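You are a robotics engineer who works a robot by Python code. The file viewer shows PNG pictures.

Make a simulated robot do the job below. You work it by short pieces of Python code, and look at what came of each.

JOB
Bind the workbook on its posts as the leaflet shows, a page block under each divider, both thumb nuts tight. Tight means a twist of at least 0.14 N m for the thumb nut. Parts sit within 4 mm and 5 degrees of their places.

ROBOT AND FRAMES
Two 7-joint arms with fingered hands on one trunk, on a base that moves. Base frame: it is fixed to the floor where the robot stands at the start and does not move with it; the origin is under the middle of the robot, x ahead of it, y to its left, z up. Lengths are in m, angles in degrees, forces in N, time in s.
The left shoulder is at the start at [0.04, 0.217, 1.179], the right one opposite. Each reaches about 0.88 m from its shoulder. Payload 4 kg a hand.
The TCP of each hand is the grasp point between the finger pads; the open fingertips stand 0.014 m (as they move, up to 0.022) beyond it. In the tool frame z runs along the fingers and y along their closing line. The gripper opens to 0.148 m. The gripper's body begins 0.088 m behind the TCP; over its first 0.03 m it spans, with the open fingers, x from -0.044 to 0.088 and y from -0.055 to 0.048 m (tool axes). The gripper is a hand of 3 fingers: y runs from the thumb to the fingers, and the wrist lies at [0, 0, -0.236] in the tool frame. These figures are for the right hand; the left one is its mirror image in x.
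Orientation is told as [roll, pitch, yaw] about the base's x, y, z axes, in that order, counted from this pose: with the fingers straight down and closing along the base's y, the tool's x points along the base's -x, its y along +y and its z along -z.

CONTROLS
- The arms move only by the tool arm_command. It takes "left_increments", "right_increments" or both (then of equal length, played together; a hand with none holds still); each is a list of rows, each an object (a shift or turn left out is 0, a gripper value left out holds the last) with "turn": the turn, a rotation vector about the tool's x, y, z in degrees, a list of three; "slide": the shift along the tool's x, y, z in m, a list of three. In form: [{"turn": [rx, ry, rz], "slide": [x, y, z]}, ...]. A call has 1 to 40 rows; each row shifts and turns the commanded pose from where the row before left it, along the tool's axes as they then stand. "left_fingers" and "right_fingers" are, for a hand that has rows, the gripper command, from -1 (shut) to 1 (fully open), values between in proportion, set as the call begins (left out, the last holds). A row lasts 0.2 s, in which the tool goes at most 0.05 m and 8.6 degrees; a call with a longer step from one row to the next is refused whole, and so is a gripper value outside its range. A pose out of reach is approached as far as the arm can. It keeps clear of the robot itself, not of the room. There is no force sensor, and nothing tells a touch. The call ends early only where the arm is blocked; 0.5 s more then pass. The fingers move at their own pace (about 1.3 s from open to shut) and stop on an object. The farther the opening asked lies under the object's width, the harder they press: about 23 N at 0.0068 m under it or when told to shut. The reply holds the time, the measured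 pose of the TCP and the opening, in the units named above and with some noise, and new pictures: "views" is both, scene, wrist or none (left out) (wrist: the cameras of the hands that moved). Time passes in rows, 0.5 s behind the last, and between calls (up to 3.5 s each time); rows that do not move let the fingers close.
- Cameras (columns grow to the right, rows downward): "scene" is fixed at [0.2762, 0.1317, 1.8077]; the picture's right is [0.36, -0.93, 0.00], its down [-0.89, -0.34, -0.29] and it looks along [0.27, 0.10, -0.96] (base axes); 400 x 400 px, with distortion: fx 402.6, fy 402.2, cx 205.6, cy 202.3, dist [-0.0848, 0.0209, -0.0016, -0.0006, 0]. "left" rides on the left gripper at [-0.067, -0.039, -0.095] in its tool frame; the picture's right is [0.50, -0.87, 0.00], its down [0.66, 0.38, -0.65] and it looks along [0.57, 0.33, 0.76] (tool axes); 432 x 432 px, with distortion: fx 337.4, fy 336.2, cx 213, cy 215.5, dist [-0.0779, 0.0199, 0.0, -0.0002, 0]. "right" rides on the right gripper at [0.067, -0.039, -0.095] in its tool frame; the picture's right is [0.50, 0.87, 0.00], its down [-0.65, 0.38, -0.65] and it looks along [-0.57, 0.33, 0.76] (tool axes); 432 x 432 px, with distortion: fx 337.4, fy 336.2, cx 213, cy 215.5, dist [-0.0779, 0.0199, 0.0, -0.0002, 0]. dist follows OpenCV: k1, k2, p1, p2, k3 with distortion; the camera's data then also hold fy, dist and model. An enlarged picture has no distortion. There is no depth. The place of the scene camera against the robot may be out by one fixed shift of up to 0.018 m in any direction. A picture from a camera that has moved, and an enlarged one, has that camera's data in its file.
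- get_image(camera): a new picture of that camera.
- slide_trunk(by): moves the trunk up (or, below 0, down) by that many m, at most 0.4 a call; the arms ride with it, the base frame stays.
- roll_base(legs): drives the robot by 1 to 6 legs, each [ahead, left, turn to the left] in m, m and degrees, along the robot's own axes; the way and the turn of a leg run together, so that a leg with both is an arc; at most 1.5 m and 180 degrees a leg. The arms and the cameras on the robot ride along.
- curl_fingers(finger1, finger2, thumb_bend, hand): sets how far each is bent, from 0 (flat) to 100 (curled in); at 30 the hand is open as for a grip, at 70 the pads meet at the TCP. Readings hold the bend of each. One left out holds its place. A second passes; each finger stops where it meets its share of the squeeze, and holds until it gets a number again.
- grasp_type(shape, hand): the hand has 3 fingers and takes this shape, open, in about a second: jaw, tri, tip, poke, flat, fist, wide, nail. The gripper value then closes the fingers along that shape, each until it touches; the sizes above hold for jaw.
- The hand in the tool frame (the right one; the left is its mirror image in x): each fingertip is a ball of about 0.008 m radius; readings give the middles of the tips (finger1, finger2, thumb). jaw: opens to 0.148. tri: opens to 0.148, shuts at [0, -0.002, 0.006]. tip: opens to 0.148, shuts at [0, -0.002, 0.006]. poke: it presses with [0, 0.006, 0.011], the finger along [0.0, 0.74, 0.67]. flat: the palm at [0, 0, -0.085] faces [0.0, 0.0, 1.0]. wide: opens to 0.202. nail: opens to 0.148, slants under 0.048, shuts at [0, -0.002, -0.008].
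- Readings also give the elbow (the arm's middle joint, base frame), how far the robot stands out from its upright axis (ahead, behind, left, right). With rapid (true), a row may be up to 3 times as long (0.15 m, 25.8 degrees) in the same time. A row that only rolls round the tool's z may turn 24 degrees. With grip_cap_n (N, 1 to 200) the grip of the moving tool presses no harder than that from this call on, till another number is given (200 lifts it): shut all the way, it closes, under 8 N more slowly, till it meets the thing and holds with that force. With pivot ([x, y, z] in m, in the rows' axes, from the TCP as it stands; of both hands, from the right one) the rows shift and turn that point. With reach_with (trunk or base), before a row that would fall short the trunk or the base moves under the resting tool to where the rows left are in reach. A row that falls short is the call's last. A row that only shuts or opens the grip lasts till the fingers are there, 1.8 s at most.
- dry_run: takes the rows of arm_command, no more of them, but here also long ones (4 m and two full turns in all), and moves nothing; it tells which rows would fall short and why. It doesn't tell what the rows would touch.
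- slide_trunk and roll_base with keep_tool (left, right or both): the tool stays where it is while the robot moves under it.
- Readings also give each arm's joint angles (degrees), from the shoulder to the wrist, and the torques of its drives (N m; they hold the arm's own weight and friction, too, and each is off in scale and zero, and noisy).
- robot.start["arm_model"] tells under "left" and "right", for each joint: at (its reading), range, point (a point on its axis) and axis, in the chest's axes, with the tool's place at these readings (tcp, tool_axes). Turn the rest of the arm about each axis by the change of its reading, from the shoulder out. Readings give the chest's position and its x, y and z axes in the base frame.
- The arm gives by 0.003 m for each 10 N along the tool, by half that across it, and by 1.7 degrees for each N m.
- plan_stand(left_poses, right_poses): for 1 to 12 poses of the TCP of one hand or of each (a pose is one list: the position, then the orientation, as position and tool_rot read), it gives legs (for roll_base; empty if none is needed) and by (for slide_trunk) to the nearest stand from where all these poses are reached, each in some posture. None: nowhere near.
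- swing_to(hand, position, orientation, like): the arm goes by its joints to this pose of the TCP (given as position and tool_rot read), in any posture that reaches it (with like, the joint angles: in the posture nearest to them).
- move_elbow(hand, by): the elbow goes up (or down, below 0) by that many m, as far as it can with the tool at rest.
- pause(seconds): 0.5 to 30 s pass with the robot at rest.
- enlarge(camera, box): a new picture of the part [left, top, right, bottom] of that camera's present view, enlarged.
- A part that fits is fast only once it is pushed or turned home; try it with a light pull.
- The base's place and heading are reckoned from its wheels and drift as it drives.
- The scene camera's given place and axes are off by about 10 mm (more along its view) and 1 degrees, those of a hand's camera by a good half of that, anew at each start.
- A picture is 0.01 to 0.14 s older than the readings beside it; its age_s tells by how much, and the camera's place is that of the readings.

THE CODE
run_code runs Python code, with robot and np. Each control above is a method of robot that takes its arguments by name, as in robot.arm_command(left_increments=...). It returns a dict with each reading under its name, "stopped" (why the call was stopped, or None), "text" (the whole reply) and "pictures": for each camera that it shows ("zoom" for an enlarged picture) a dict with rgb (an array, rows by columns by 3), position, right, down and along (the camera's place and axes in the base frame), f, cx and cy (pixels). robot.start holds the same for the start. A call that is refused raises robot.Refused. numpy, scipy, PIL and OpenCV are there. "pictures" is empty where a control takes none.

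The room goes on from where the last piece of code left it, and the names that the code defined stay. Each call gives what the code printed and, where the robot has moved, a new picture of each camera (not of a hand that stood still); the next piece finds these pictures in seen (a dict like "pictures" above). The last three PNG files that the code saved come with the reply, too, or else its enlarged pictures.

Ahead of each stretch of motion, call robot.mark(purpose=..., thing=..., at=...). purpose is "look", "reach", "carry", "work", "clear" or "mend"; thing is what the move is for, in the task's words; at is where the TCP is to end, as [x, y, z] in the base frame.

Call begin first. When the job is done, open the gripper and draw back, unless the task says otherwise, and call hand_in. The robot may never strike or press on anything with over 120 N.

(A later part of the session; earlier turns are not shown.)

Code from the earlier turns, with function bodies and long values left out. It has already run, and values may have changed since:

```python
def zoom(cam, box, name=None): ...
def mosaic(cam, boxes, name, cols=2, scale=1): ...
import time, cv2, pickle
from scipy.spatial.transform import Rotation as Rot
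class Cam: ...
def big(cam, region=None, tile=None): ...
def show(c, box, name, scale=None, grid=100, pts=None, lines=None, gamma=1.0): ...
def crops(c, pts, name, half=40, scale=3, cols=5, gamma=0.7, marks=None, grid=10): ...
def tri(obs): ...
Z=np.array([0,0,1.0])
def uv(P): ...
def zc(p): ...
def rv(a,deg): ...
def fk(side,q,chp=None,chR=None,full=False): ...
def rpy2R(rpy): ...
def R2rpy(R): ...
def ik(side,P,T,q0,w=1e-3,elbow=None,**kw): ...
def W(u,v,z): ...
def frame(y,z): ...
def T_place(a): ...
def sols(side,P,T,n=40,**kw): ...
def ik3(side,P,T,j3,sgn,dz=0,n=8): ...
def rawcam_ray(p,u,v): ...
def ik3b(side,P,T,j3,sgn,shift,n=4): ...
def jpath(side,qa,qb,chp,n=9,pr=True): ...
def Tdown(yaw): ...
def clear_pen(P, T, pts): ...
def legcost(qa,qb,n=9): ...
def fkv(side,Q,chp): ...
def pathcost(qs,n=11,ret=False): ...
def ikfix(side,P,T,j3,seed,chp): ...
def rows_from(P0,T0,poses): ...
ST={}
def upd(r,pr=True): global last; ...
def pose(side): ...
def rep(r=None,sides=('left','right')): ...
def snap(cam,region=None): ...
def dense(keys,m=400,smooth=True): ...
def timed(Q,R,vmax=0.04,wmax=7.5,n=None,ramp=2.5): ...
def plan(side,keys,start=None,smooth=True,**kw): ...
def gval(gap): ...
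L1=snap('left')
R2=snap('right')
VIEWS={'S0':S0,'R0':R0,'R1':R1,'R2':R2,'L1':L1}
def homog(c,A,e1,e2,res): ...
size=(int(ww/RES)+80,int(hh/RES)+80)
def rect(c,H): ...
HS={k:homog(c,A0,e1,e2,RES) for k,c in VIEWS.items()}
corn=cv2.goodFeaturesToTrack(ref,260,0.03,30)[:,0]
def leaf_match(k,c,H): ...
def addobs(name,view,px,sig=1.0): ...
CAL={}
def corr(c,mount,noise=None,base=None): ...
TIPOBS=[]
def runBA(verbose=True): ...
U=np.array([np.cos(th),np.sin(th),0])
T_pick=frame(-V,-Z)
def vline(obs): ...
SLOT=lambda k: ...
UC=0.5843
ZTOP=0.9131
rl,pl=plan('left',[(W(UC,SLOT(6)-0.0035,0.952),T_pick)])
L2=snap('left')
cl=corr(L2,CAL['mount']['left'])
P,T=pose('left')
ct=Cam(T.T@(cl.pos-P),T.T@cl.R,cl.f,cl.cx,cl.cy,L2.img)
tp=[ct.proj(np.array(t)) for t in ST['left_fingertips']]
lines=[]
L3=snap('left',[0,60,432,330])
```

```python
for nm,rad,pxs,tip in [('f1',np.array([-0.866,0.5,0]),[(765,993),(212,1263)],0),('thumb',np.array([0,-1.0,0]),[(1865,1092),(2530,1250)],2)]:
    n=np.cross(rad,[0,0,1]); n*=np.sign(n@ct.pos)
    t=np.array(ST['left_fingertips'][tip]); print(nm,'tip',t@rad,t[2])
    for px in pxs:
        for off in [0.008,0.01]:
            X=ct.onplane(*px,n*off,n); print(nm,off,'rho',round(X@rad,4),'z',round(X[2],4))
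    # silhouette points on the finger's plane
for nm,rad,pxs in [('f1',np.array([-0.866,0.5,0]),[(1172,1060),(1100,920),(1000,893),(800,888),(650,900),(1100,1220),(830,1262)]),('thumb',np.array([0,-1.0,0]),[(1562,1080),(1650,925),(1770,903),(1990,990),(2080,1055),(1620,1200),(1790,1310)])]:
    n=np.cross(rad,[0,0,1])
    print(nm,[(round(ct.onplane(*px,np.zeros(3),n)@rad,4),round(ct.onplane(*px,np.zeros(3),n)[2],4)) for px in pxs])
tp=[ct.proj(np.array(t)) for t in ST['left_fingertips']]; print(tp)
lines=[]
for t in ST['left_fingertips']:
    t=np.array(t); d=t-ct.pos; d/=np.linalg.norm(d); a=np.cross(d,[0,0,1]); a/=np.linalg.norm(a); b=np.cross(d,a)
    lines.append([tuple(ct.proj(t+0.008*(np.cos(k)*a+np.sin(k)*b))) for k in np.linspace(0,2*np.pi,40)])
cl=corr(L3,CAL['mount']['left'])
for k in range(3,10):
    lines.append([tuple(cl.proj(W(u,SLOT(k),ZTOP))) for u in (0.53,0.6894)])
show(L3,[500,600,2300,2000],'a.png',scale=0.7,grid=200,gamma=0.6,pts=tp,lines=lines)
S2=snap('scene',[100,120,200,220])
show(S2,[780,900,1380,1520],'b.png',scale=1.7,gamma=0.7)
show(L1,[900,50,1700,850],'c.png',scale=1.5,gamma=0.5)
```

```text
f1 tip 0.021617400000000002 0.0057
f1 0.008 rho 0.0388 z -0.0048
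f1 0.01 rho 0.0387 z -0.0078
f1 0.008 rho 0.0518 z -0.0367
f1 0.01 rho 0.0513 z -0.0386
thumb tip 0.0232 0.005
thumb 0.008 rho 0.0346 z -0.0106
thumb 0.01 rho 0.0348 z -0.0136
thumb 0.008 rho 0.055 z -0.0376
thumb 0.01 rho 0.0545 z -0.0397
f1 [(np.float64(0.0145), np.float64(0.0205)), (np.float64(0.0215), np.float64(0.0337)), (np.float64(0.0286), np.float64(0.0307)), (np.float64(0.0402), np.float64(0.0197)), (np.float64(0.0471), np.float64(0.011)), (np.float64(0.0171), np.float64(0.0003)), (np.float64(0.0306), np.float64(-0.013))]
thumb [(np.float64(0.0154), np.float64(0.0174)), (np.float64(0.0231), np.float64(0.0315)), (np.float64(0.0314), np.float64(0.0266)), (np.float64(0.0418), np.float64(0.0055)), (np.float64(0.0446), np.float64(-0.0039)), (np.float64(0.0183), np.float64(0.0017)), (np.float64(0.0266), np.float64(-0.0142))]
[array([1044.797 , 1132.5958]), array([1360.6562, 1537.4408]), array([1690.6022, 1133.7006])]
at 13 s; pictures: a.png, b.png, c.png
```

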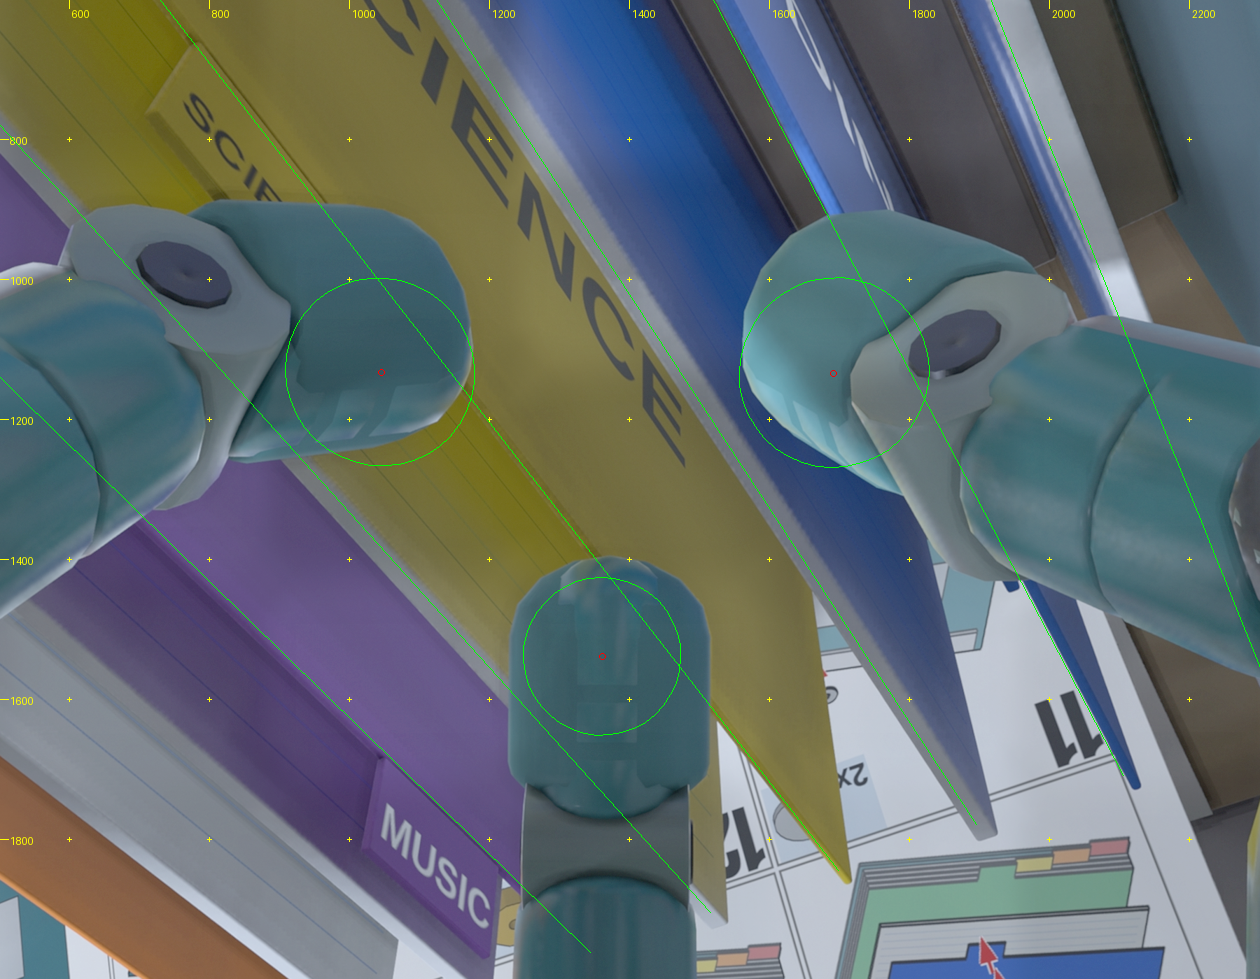

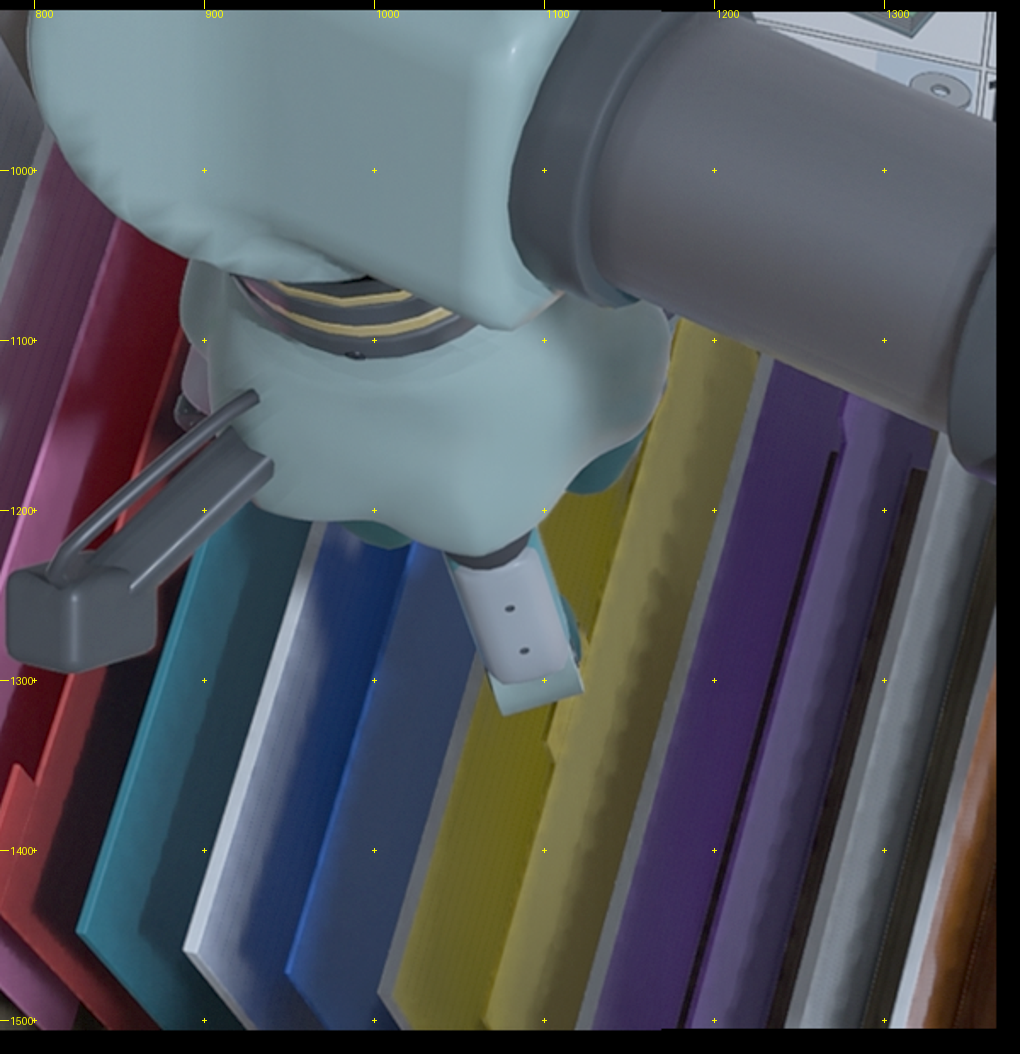

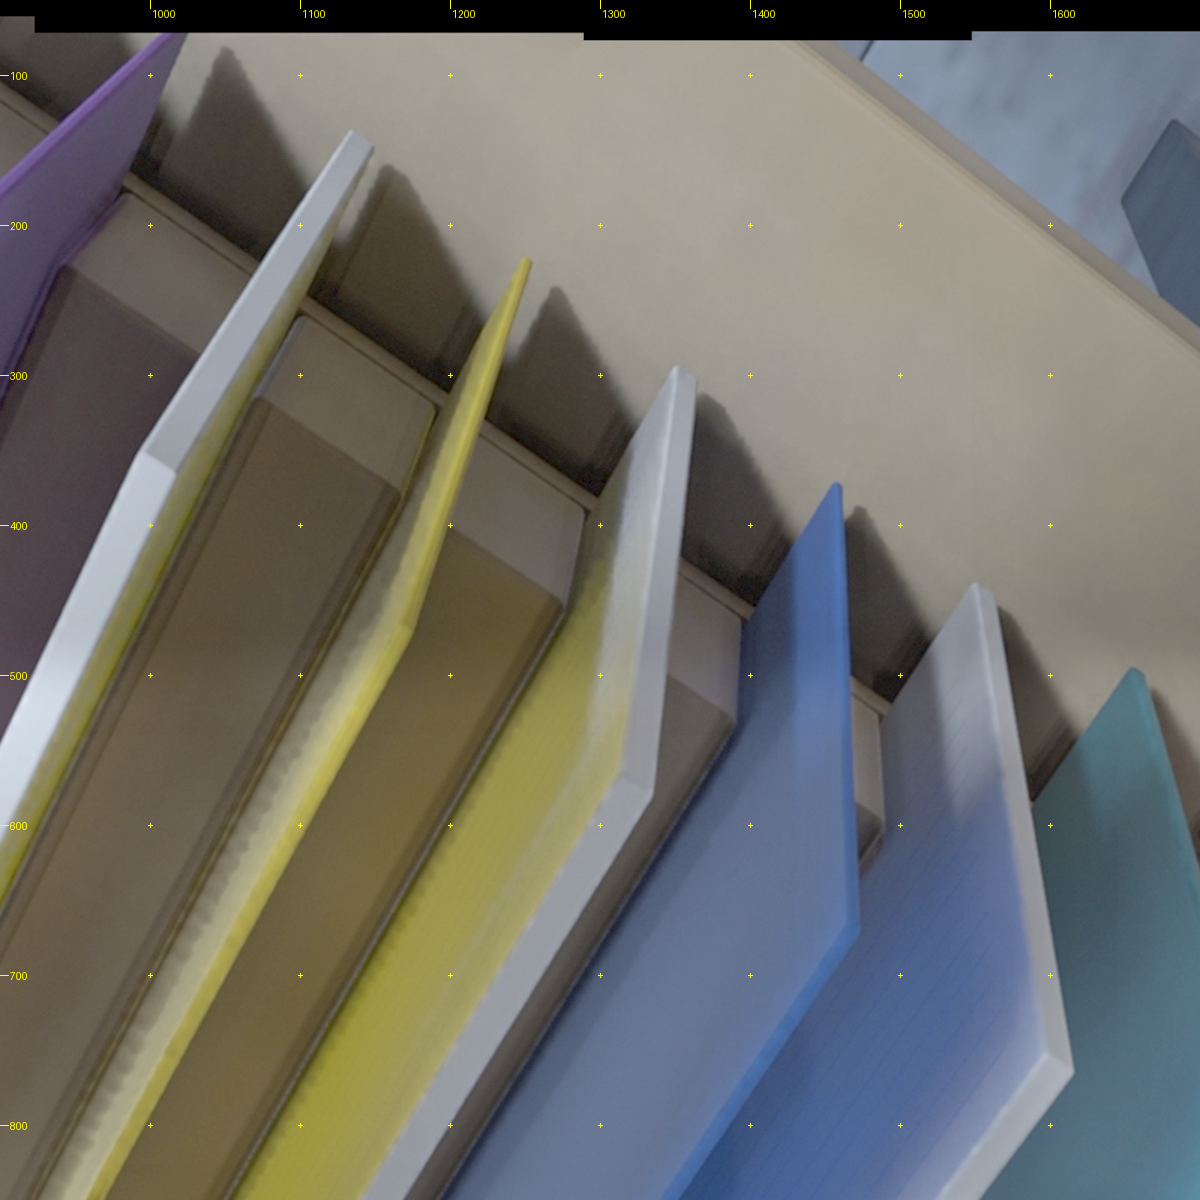

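```python
def add_leaf_view(k,c):
    VIEWS[k]=c
    cc=corr(c,CAL['mount'][c.cam]); 
    # homography through the calibrated leaflet plane, seen from the scene mosaic
    Pl=np.array([X for n,X in CAL['pts'].items() if n.startswith('lf')]); p0=Pl.mean(0); nn=np.linalg.svd(Pl-p0)[2][2]
    src=np.array([[40,40],[size[0]-40,40],[size[0]-40,size[1]-40],[40,size[1]-40]],np.float32); dst=[]
    for x,y in src:
        s=HS['S0']@[x,y,1]; dst.append(cc.proj(CAL['cams']['S0'].onplane(*(s[:2]/s[2]),p0,nn)))
    H=cv2.getPerspectiveTransform(src,np.array(dst,np.float32))
    for i,q in leaf_match(k,c,H).items():
        addobs('lf%d'%i,k,q,2.0); x,y=corn[i].astype(int); s=HS['S0']@[x,y,1]; addobs('lf%d'%i,'S0',s[:2]/s[2],1.0)
add_leaf_view('L2',L2)
pts=dict(f5=(1713,1827),f6=(1909,1764),f7=(2116,1692),f0=(905,2098),f1=(1056,2046))
crops(L2,list(pts.values()),'a.png',half=25,scale=4,cols=7,gamma=0.6)
crops(L1,[(1372,1990)],'b.png',half=150,scale=2,gamma=0.6,grid=50);crops(R2,[(1428,1990)],'c.png',half=150,scale=2,gamma=0.5,grid=50)
```

```text
L2 175 63
at 13 s; pictures: a.png, b.png, c.png
```

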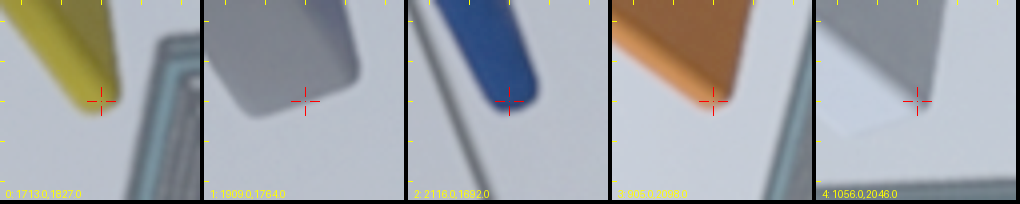

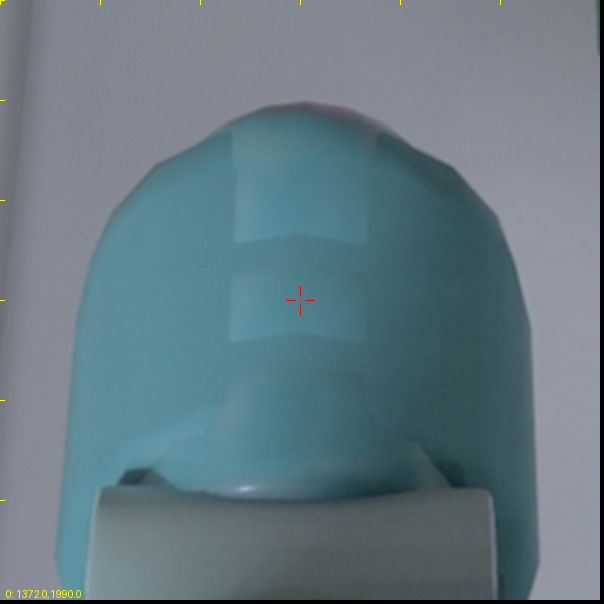

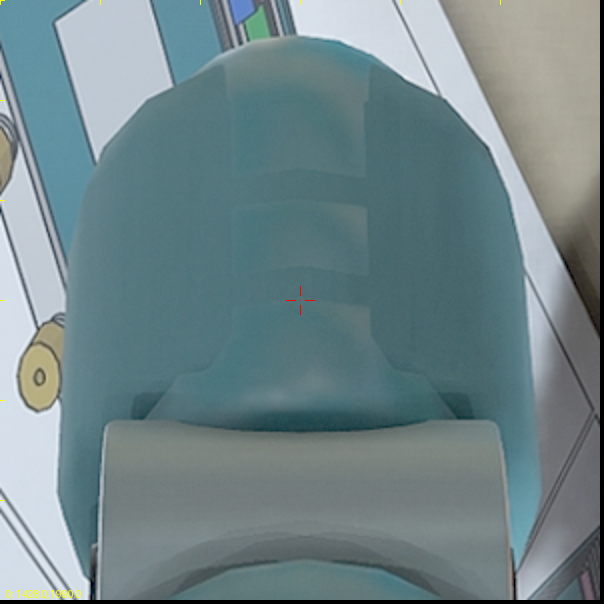

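```python
for n,px in dict(f5=(1713.5,1829.5),f6=(1909.5,1764),f7=(2118,1693),f0=(906,2100),f1=(1049.5,2051)).items(): addobs(n,'L2',px,1.5)
TIPOBS[:]=[('L1',(0.071,0.041,0.006),np.array([1373,1979.]),np.array([5,8.])),('R2',(-0.071,0.041,0.006),np.array([1427.5,1946.]),np.array([5,8.])),
 ('L2',(-0.0197,0.0114,0.0057),np.array([1039,1132.]),np.array([6,40.])),('L2',(0,-0.0228,0.0057),np.array([1695,1133.]),np.array([6,40.])),('L2',(0.0197,0.0114,0.0057),np.array([1372,1530.]),np.array([5,40.]))]
runBA()
PT=CAL['pts']; CM=CAL['cams']
for n in ['postL','postR','holeL','holeR','nut1','nut2','w1','w2','f0','f4','n4','f9','f14','f11t','tFL']: print(n,uv(PT[n]),np.round(CAL['sd'][n],1))
print(np.linalg.norm(PT['postL']-PT['postR']),np.linalg.norm(PT['f4']-PT['n4']))
```

```text
scene t mm [11.3  9.5 15.5] deg [ 0.28 -0.4   1.22] f 0.0003 sd [1.4 1.6 2.5]
left t mm [ 2.7  2.8 -3.1] deg [ 0.04 -0.38 -0.29] f 0.0009 sd [0.4 0.6 0.9]
right t mm [-3.9  1.9 -2.3] deg [-0.72 -0.03 -0.04] f -0.0001 sd [0.7 0.8 1.4]
S0 179 rms px 0.18 
R0 65 rms px 0.3 (array([-0. ,  0.1,  0.7]), array([ 0.04, -0.06, -0.02]))
R1 104 rms px 0.21 (array([ 0.1,  0.4, -0.2]), array([-0.01,  0.01,  0.01]))
R2 61 rms px 0.29 (array([ 0. , -0.5, -0.7]), array([-0.04,  0.01,  0.04]))
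L1 53 rms px 0.3 (array([0.2, 0.2, 0.5]), array([-0.05,  0.04,  0.  ]))
L2 68 rms px 0.2 (array([-0.2, -0.2, -0.2]), array([-0.04, -0.04,  0.03]))
base {0: array([-0.0004,  0.0019, -0.0012])}
postL [0.6729 0.0109 0.7809] [0.7 0.8 0.9]
postR [ 0.6728 -0.0695  0.7809] [0.7 0.9 0.9]
holeL [0.4773 0.0108 0.7758] [0.7 0.7 0.9]
holeR [ 0.4772 -0.0695  0.7758] [0.8 0.8 0.9]
nut1 [ 0.7522 -0.1653  0.7729] [0.8 1.2 0.9]
nut2 [ 0.8657 -0.1815  0.773 ] [1.  1.4 1. ]
w1 [ 0.5618 -0.1887  0.7656] [0.9 1.  0.9]
w2 [ 0.4942 -0.1954  0.7747] [0.9 1.  1. ]
f0 [0.6907 0.1588 0.9159] [0.7 0.6 0.7]
f4 [0.6909 0.2494 0.9157] [0.8 0.6 0.8]
n4 [0.4803 0.249  0.9157] [0.7 0.5 0.7]
f9 [0.6939 0.3624 0.9238] [1.  0.7 0.8]
f14 [0.6907 0.4754 0.9158] [1.2 0.8 0.8]
f11t [0.6903 0.4076 0.932 ] [1.2 0.8 1.1]
tFL [0.9145 0.5014 0.7604] [2.  1.5 1.9]
0.08039538116391035 0.21060044530025565
at 13 s; pictures: none, as the robot has not moved
```

```python
UC=0.5856; ZTOP=0.9157; SLOT=lambda k:0.1588+0.02261*k
vt=SLOT(4)-0.004
robot.mark(purpose='reach',thing='page block',at=W(UC,vt,0.914).tolist())
rl,pl=plan('left',[(W(UC,0.275,0.956),T_pick),(W(UC,vt+0.003,0.953),T_pick),(W(UC,vt,0.936),T_pick)],vmax=0.02,ramp=1.5)
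r=upd(robot.arm_command(left_increments=rl,left_fingers=gval(0.020)))
print(len(rl),ST['left_fingertips'],ST['left_bend'])
def lview(name,region=[60,40,380,330],box=[450,400,2350,2100],scale=0.6,slots=range(15),gamma=0.6):
    c=snap('left',region); cl=corr(c,CAL['mount']['left']); P,T=pose('left'); lines=[]
    for k in slots:
        lines.append([tuple(cl.proj(W(u,SLOT(k),ZTOP))) for u in (uv(P)[0]-0.045,0.6907)])
    show(c,box,name,scale=scale,grid=200,gamma=gamma,pts=[cl.proj(P+T@np.array(t)) for t in ST['left_fingertips']],lines=lines)
    return c
L4=lview('a.png',slots=range(2,7))
```

```text
t 14.0 trunk [-0.471, 0.034] base [0.0739, -0.1393, -0.1]
left uvz [0.5866 0.2449 0.9342] rot [-0.3, -0.1, -173.1] gap 0.0195 q [76.0, -9.5, 94.9, 87.2, 73.6, 98.5, -12.4] elb [ 0.468 -0.009  1.218]
right uvz [ 0.6268 -0.2263  0.9924] rot [-0.1, -0.2, 48.8] gap 0.148 q [87.6, 6.9, -101.6, 66.3, -115.5, 92.8, 72.8] elb [ 0.432 -0.427  1.289]
5 [[-0.0142, 0.0094, 0.0055], [0.0151, 0.0089, 0.0052], [0.0003, -0.0169, 0.0061]] [65.0, 65.0, 65.0]
at 14 s; pictures: scene, left, a.png
```

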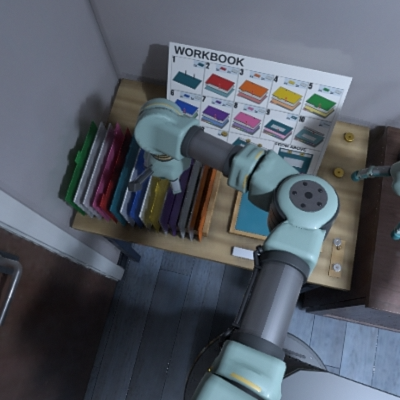

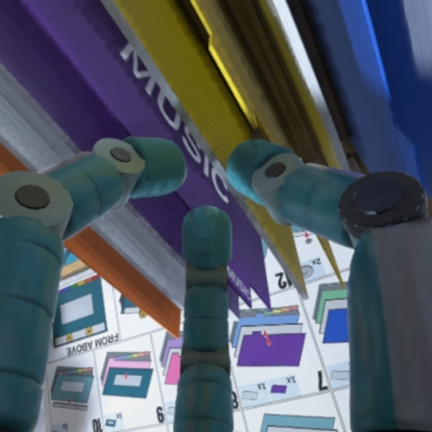

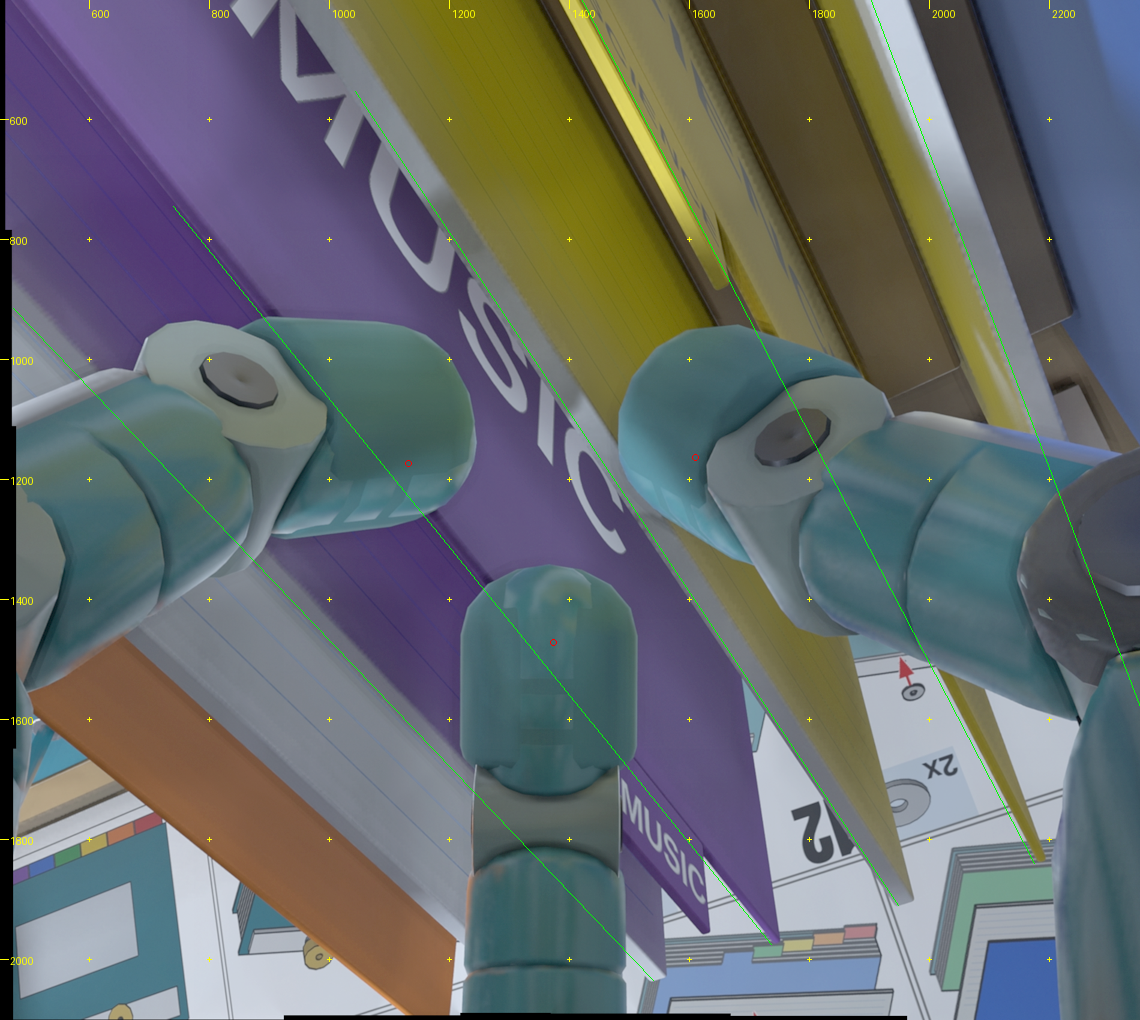

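```python
CMD={'left':(W(0.586,0.245,0.935),rpy2R([-0.15,-0.1,-173.1])),'right':(W(0.6268,-0.2264,0.9924),rpy2R([-0.1,-0.2,48.8]))}
def chain(side,rows):
    P,T=CMD[side]
    for r_ in rows:
        P=P+T@np.array(r_.get('slide',[0,0,0])); T=T@Rot.from_rotvec(np.radians(r_.get('turn',[0,0,0]))).as_matrix()
    return P,T
def send(side,rows,gap=None,fingers=None,blend=0.0,**kw):
    a={side+'_increments':rows}
    if gap is not None: a[side+'_fingers']=gval(gap)
    if fingers is not None: a[side+'_fingers']=fingers
    r=robot.arm_command(**a,**kw); upd(r,False)
    Pc,Tc=chain(side,rows); Pm,Tm=pose(side)
    e=uv(Pm-Pc)*1e3; w=Rot.from_matrix(Tm@Tc.T).as_rotvec()
    if r['stopped']:
        print('STOPPED:',r['stopped']); print(r['text'][:400]); CMD[side]=(Pm,Tm)
    else: CMD[side]=(Pc+blend*(Pm-Pc),Rot.from_rotvec(w*blend).as_matrix()@Tc)
    print('t',ST['t'],'n',len(rows),side,'uvz',uv(Pm),'err mm',np.round(e,1),'deg',np.round(np.degrees(uv(w)),2),'gap',ST[side+'_finger_gap'],'trunk',ST['trunk travel left (down, up)'][1])
    print('   q',ST[side+'_joint angles'],'elb',np.round(uv(ST[side+'_elbow']),3),'tq',ST[side+'_joint torques'])
    print('   tips',ST[side+'_fingertips'],ST[side+'_bend'])
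    return r
def go(side,keys,gap=None,fingers=None,blend=0.0,vmax=0.04,wmax=7.5,ramp=2.5,smooth=True,n=None,**kw):
    rows,_=plan(side,keys,start=CMD[side],vmax=vmax,wmax=wmax,ramp=ramp,smooth=smooth,n=n)
    return send(side,rows,gap,fingers,blend,**kw)
def dry(side,keys,**kw):
    rows,_=plan(side,keys,start=CMD[side],**kw); print(len(rows),robot.dry_run(**{side+'_increments':rows})['text'])
go('left',[(W(UC,vt+0.0005,0.915),T_pick)],vmax=0.005,ramp=1)
L5=lview('a.png',slots=range(2,7))
```

```text
t 15.7 n 6 left uvz [0.586  0.2455 0.9157] err mm [ 0.4 -0.2  0.7] deg [-0.2  -0.    0.09] gap 0.0203 trunk 0.026
   q [73.9, -8.7, 95.3, 85.3, 75.9, 97.8, -11.5] elb [ 0.466 -0.004  1.206] tq [17.99, 0.79, -5.36, 1.29, -0.13, 0.01, 0.01]
   tips [[-0.0142, 0.0094, 0.0055], [0.0143, 0.0083, 0.0068], [0.0003, -0.017, 0.0044]] [65.0, 65.0, 64.0]
at 16 s; pictures: scene, left, a.png
```

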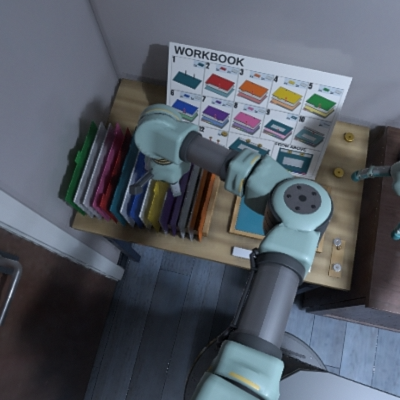

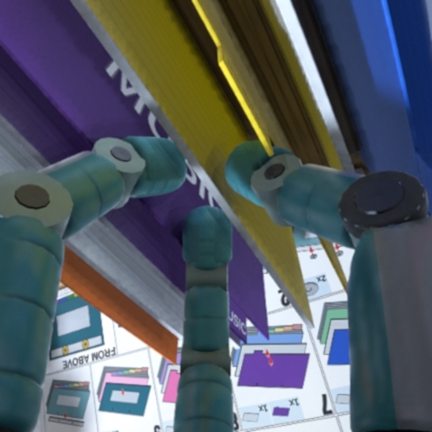

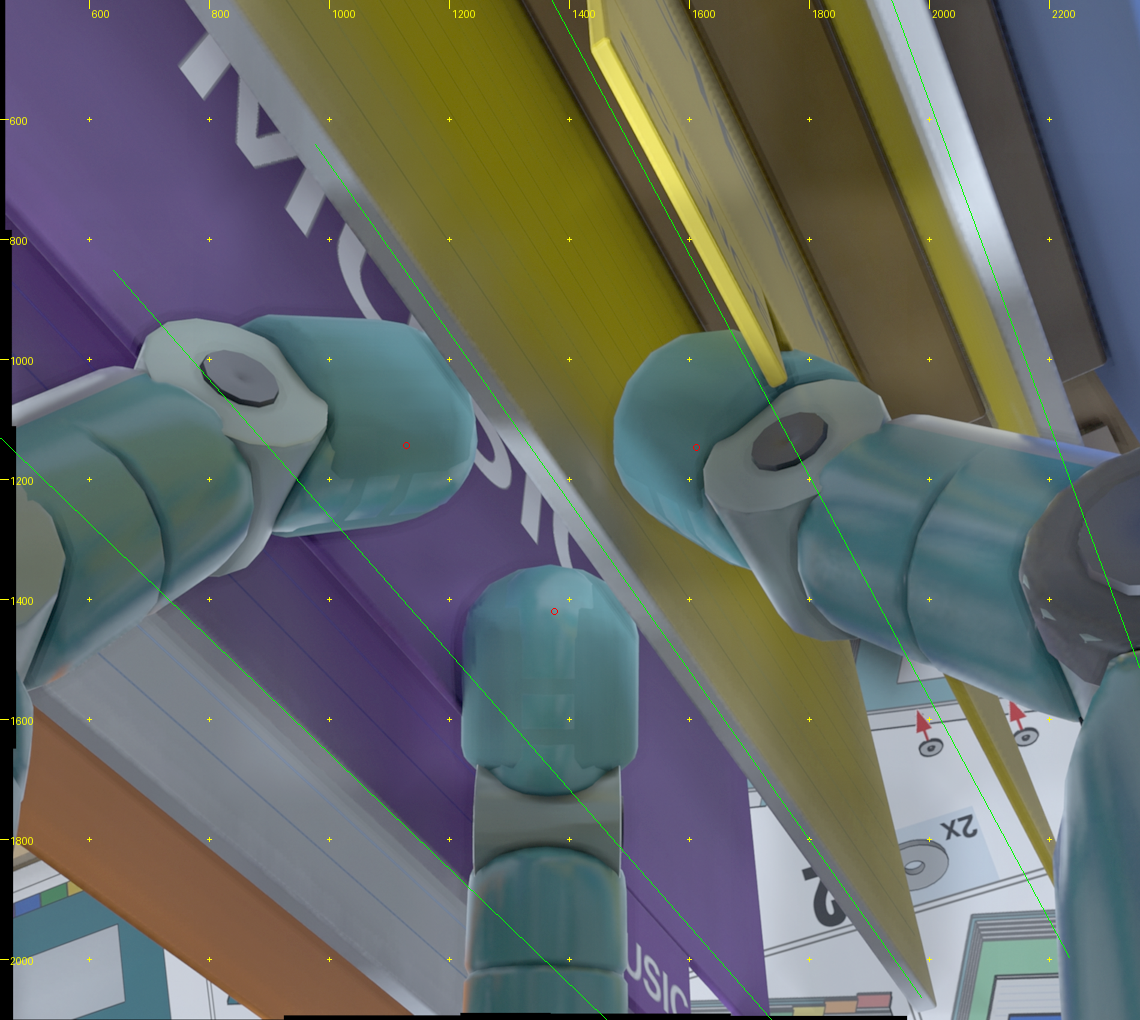

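```python
send('left',[{'slide':[0,0,0.002]},{'slide':[0,0,0]},{'slide':[0,0,0]}],fingers=-1)
L6=lview('a.png',slots=range(2,7))
```

```text
t 17.0 n 3 left uvz [0.5857 0.2438 0.9125] err mm [ 0.1 -1.9 -0.5] deg [-0.2  -0.    0.19] gap 0.0028 trunk 0.026
   q [73.5, -8.7, 95.3, 85.1, 76.4, 97.6, -11.2] elb [ 0.467 -0.004  1.202] tq [18.78, 0.81, -5.98, 1.07, 0.06, -0.1, 0.0]
   tips [[-0.0059, 0.0042, 0.005], [0.0043, 0.0036, 0.0049], [0.0006, -0.0111, 0.006]] [71.0, 71.0, 68.0]
at 17 s; pictures: scene, left, a.png
```

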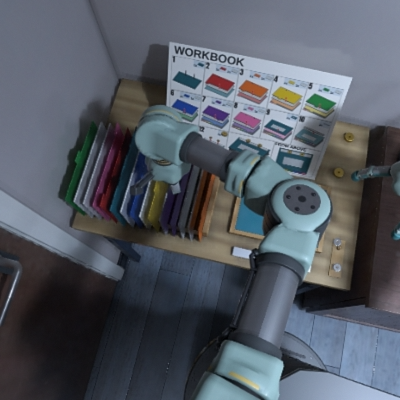

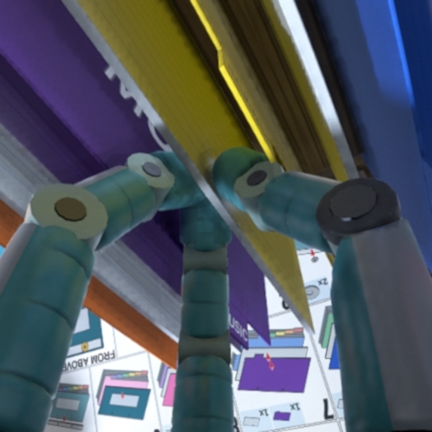

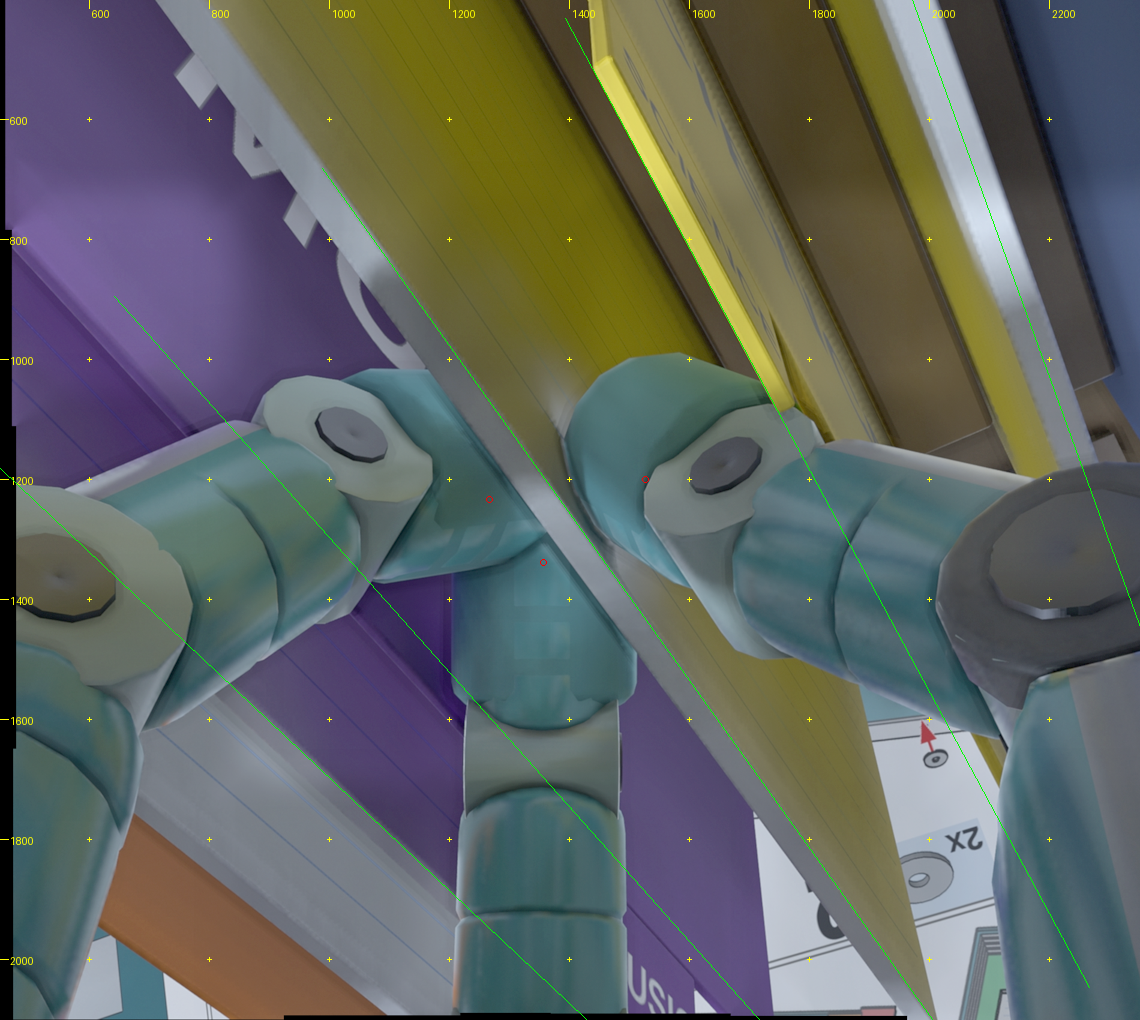

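```python
def Tcar(yaw,pitch):
    """yaw 0..90 (clockwise from the rack), pitch 0 (hanging) .. 90 (level); the gripped edge stays level"""
    return rv(Z,-yaw)@rv(U,pitch)@T_pick
print(uv(Tcar(90,90)[:,2]),uv(Tcar(90,90)[:,1]))
VC=-0.0293
robot.mark(purpose='carry',thing='page block',at=W(0.538,VC,0.83).tolist())
v0=uv(CMD['left'][0])[1]
go('left',[(W(UC,v0,1.092),T_pick)],vmax=0.035,ramp=3)
keys=[(W(0.56,0.19,1.10),Tcar(25,3)),(W(0.53,0.10,1.06),Tcar(60,25)),(W(0.52,0.02,0.97),Tcar(85,60)),(W(0.525,VC,0.89),Tcar(90,88))]
dry('left',keys)
L7=snap('left',[60,0,380,330]); show(L7,[450,50,2350,2100],'a.png',scale=0.55,grid=200,gamma=0.7)
```

```text
[ 1.  0. -0.] [-0.  0. -1.]
t 19.3 n 9 left uvz [0.586  0.2453 1.093 ] err mm [ 0.4 -0.4  1. ] deg [-0.2  -0.1   0.09] gap 0.0032 trunk 0.026
   q [94.1, -10.1, 91.5, 92.4, 51.7, 108.4, -20.0] elb [ 0.478 -0.017  1.333] tq [20.02, -0.28, -6.71, -0.22, -0.17, 0.04, -0.06]
   tips [[-0.005, 0.0028, 0.0048], [0.0043, 0.0036, 0.0049], [0.0005, -0.0101, 0.0049]] [71.0, 71.0, 68.0]
21 left hand would fall short: row 9, 10, 11, 12, 13, 14, 15, 16, 17, 18, 19, 20, 21 (row 9: the arm would meet the robot's body; short by 0.018 m and 7.0 degrees; the last pose is in reach with the trunk moved by -0.05 m; with reach_with the robot looks for a place from which the rows are in reach)
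left fingertips at the last pose, as now bent (base frame): [[0.528, 0.039, 0.888], [0.53, 0.029, 0.887], [0.529, 0.034, 0.901]]
at 19 s; pictures: scene, left, a.png
```

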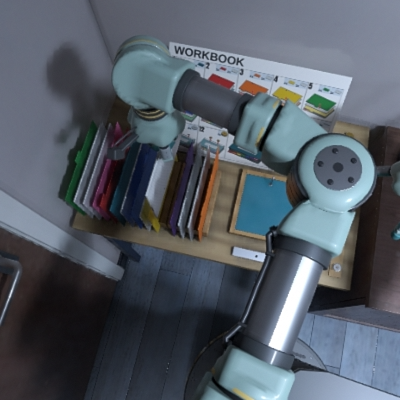

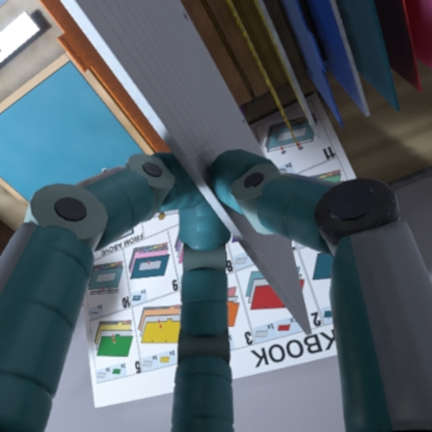

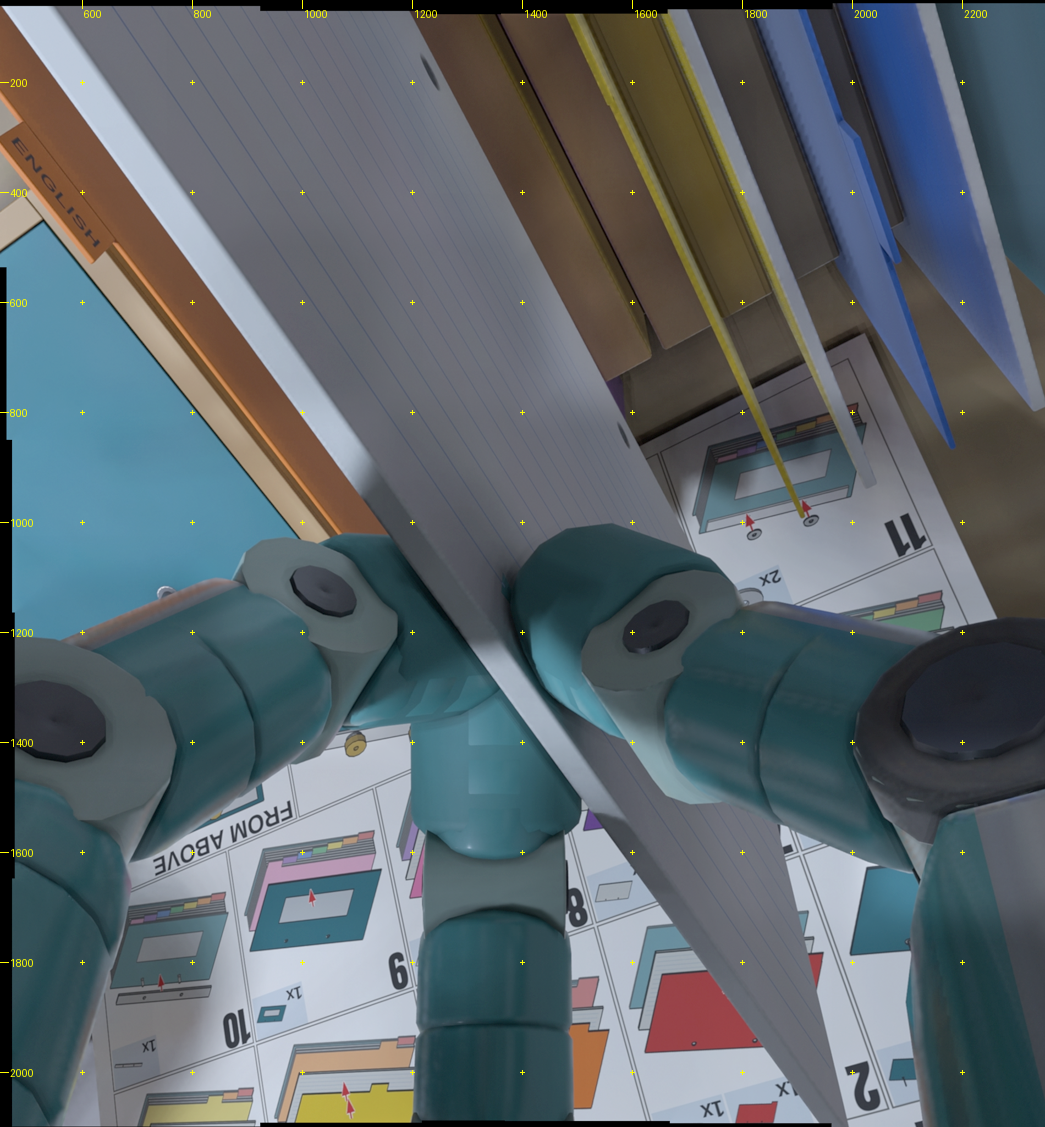

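```python
def chest(): return np.array(ST['chest position']),np.array(ST['chest axes']).T
def sim(side,q,poses,sub=4,Wt=None):
    cp,cR=chest(); q=np.array(q,float); out=[]
    off=pose(side)[0]-fk(side,ST[side+'_joint angles'],chp=cp,chR=cR)[0]; cp=cp+off
    Pp,Tp=fk(side,q,chp=cp,chR=cR); Wt=np.ones(7) if Wt is None else np.array(Wt,float)
    for Pn,Tn in poses:
        for s in range(1,sub+1):
            Pt=Pp+(Pn-Pp)*s/sub; Tt=Rot.from_rotvec(Rot.from_matrix(Tn@Tp.T).as_rotvec()*s/sub).as_matrix()@Tp
            for it in range(2):
                P,T,pts,ax=fk(side,q,chp=cp,chR=cR,full=True)
                J=np.concatenate([np.cross(ax,P-pts),ax],1).T*Wt
                e=np.concatenate([Pt-P,Rot.from_matrix(Tt@T.T).as_rotvec()])
                q=q+np.degrees(Wt*(J.T@np.linalg.solve(J@J.T+1e-5*np.eye(6),e)))
        Pp,Tp=Pn,Tn; out.append((q.copy(),uv(pts[3])))
    return out
# check against the lift just done (backwards)
o=sim('left',ST['left_joint angles'],[(W(0.5857,0.2438,0.9125),T_pick)],sub=10); print(np.round(o[-1][0],1))
cands={'a':keys,
 'b':[(W(0.60,0.22,1.11),Tcar(0,30)),(W(0.62,0.15,1.08),Tcar(20,65)),(W(0.60,0.07,1.0),Tcar(55,85)),(W(0.525,VC,0.89),Tcar(90,88))],
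 'c':[(W(0.62,0.245,1.10),Tcar(25,25)),(W(0.63,0.24,1.07),Tcar(55,60)),(W(0.58,0.15,1.0),Tcar(80,85)),(W(0.525,VC,0.89),Tcar(90,88))],
 'd':[(W(0.60,0.28,1.10),Tcar(20,40)),(W(0.58,0.28,1.04),Tcar(45,80)),(W(0.55,0.2,0.98),Tcar(70,88)),(W(0.525,VC,0.89),Tcar(90,88))]}
for k,ks in cands.items():
    rows,poses=plan('left',ks,start=CMD['left']); o=sim('left',ST['left_joint angles'],poses)
    print(k,len(rows),robot.dry_run(left_increments=rows)['text'].split('\n')[0])
    for q,e in o[2::4]+[o[-1]]: print('    ',np.round(q).astype(int),np.round(e,2))
```

```text
[ 72.6  -9.1  93.9  85.4  76.6  98.8 -11.4]
a 21 left hand would fall short: row 9, 10, 11, 12, 13, 14, 15, 16, 17, 18, 19, 20, 21 (row 9: the arm would meet the robot's body; short by 0.018 m and 7.0 degrees; the last pose is in reach with the trunk moved by -0.05 m; with reach_with the robot looks for a place from which the rows are in reach)
     [ 96 -16  93 100  52 104 -32] [ 0.47 -0.05  1.34]
     [ 95 -34  94 120  67  92 -57] [ 0.42 -0.15  1.33]
     [ 82 -51  93 138 101  85 -83] [ 0.34 -0.23  1.27]
     [  51  -61   93  142  161   82 -105] [ 0.25 -0.26  1.18]
     [  28  -56   93  113  222   80 -142] [ 0.2  -0.23  1.1 ]
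     [  24  -52   92  104  230   84 -151] [ 0.2  -0.22  1.08]
b 22 left hand would fall short: row 21, 22 (row 21: the arm would meet the robot's body; short by 0.007 m and 1.0 degrees; the last pose is in reach with the trunk moved by -0.05 m; with reach_with the robot looks for a place from which the rows are in reach)
     [ 88 -19  82  96  55 102 -12] [ 0.47 -0.07  1.3 ]
     [ 70 -34  64 101  61  83   6] [ 0.41 -0.15  1.21]
     [ 43 -44  46 104  66  56  27] [ 0.3  -0.2   1.12]
     [ 13 -45  32 112  93  20  33] [ 0.18 -0.19  1.05]
     [-14 -26  11 110 118   4  38] [ 0.06 -0.08  0.98]
     [-20 -22  10 104 125 -13  44] [ 0.02 -0.05  0.98]
c 24 left hand would fall short: row 21, 24 (row 21: the arm would meet the robot's body; short by 0.019 m and 1.0 degrees; the last pose is in reach with the trunk moved by -0.05 m; with reach_with the robot looks for a place from which the rows are in reach)
     [ 91 -15  87  94  57 101 -23] [ 0.48 -0.05  1.31]
     [ 81 -26  79 106  79  83 -36] [ 0.45 -0.11  1.26]
     [ 63 -32  72 122 121  73 -60] [ 0.4  -0.14  1.16]
     [ 33 -32  66 129 174  71 -77] [ 0.29 -0.13  1.04]
     [   8  -39   59  120  224   58 -104] [ 0.16 -0.15  1.01]
     [  -1  -47   54  105  247   57 -136] [ 0.11 -0.19  1.04]
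     [  -1  -47   54  104  249   57 -138] [ 0.11 -0.19  1.04]
d 25 left hand would fall short: row 23, 24, 25 (row 23: the arm would meet the robot's body; short by 0.025 m and 2.0 degrees; the last pose is in reach with the trunk moved by -0.05 m; with reach_with the robot looks for a place from which the rows are in reach)
     [ 89 -15  85  96  59 100 -21] [ 0.48 -0.04  1.3 ]
     [ 74 -25  72 108  79  79 -24] [ 0.44 -0.11  1.22]
     [ 48 -31  61 123 122  59 -32] [ 0.36 -0.13  1.1 ]
     [ 10 -22  45 123 167  37 -29] [ 0.19 -0.06  0.97]
     [-16 -12  21 117 194  12 -25] [0.04 0.01 0.95]
     [-21 -13   4 107 196  -5 -24] [ 0.02 -0.    0.96]
     [-21 -14   1 104 196  -7 -24] [ 0.02 -0.01  0.96]
at 19 s; pictures: scene
```

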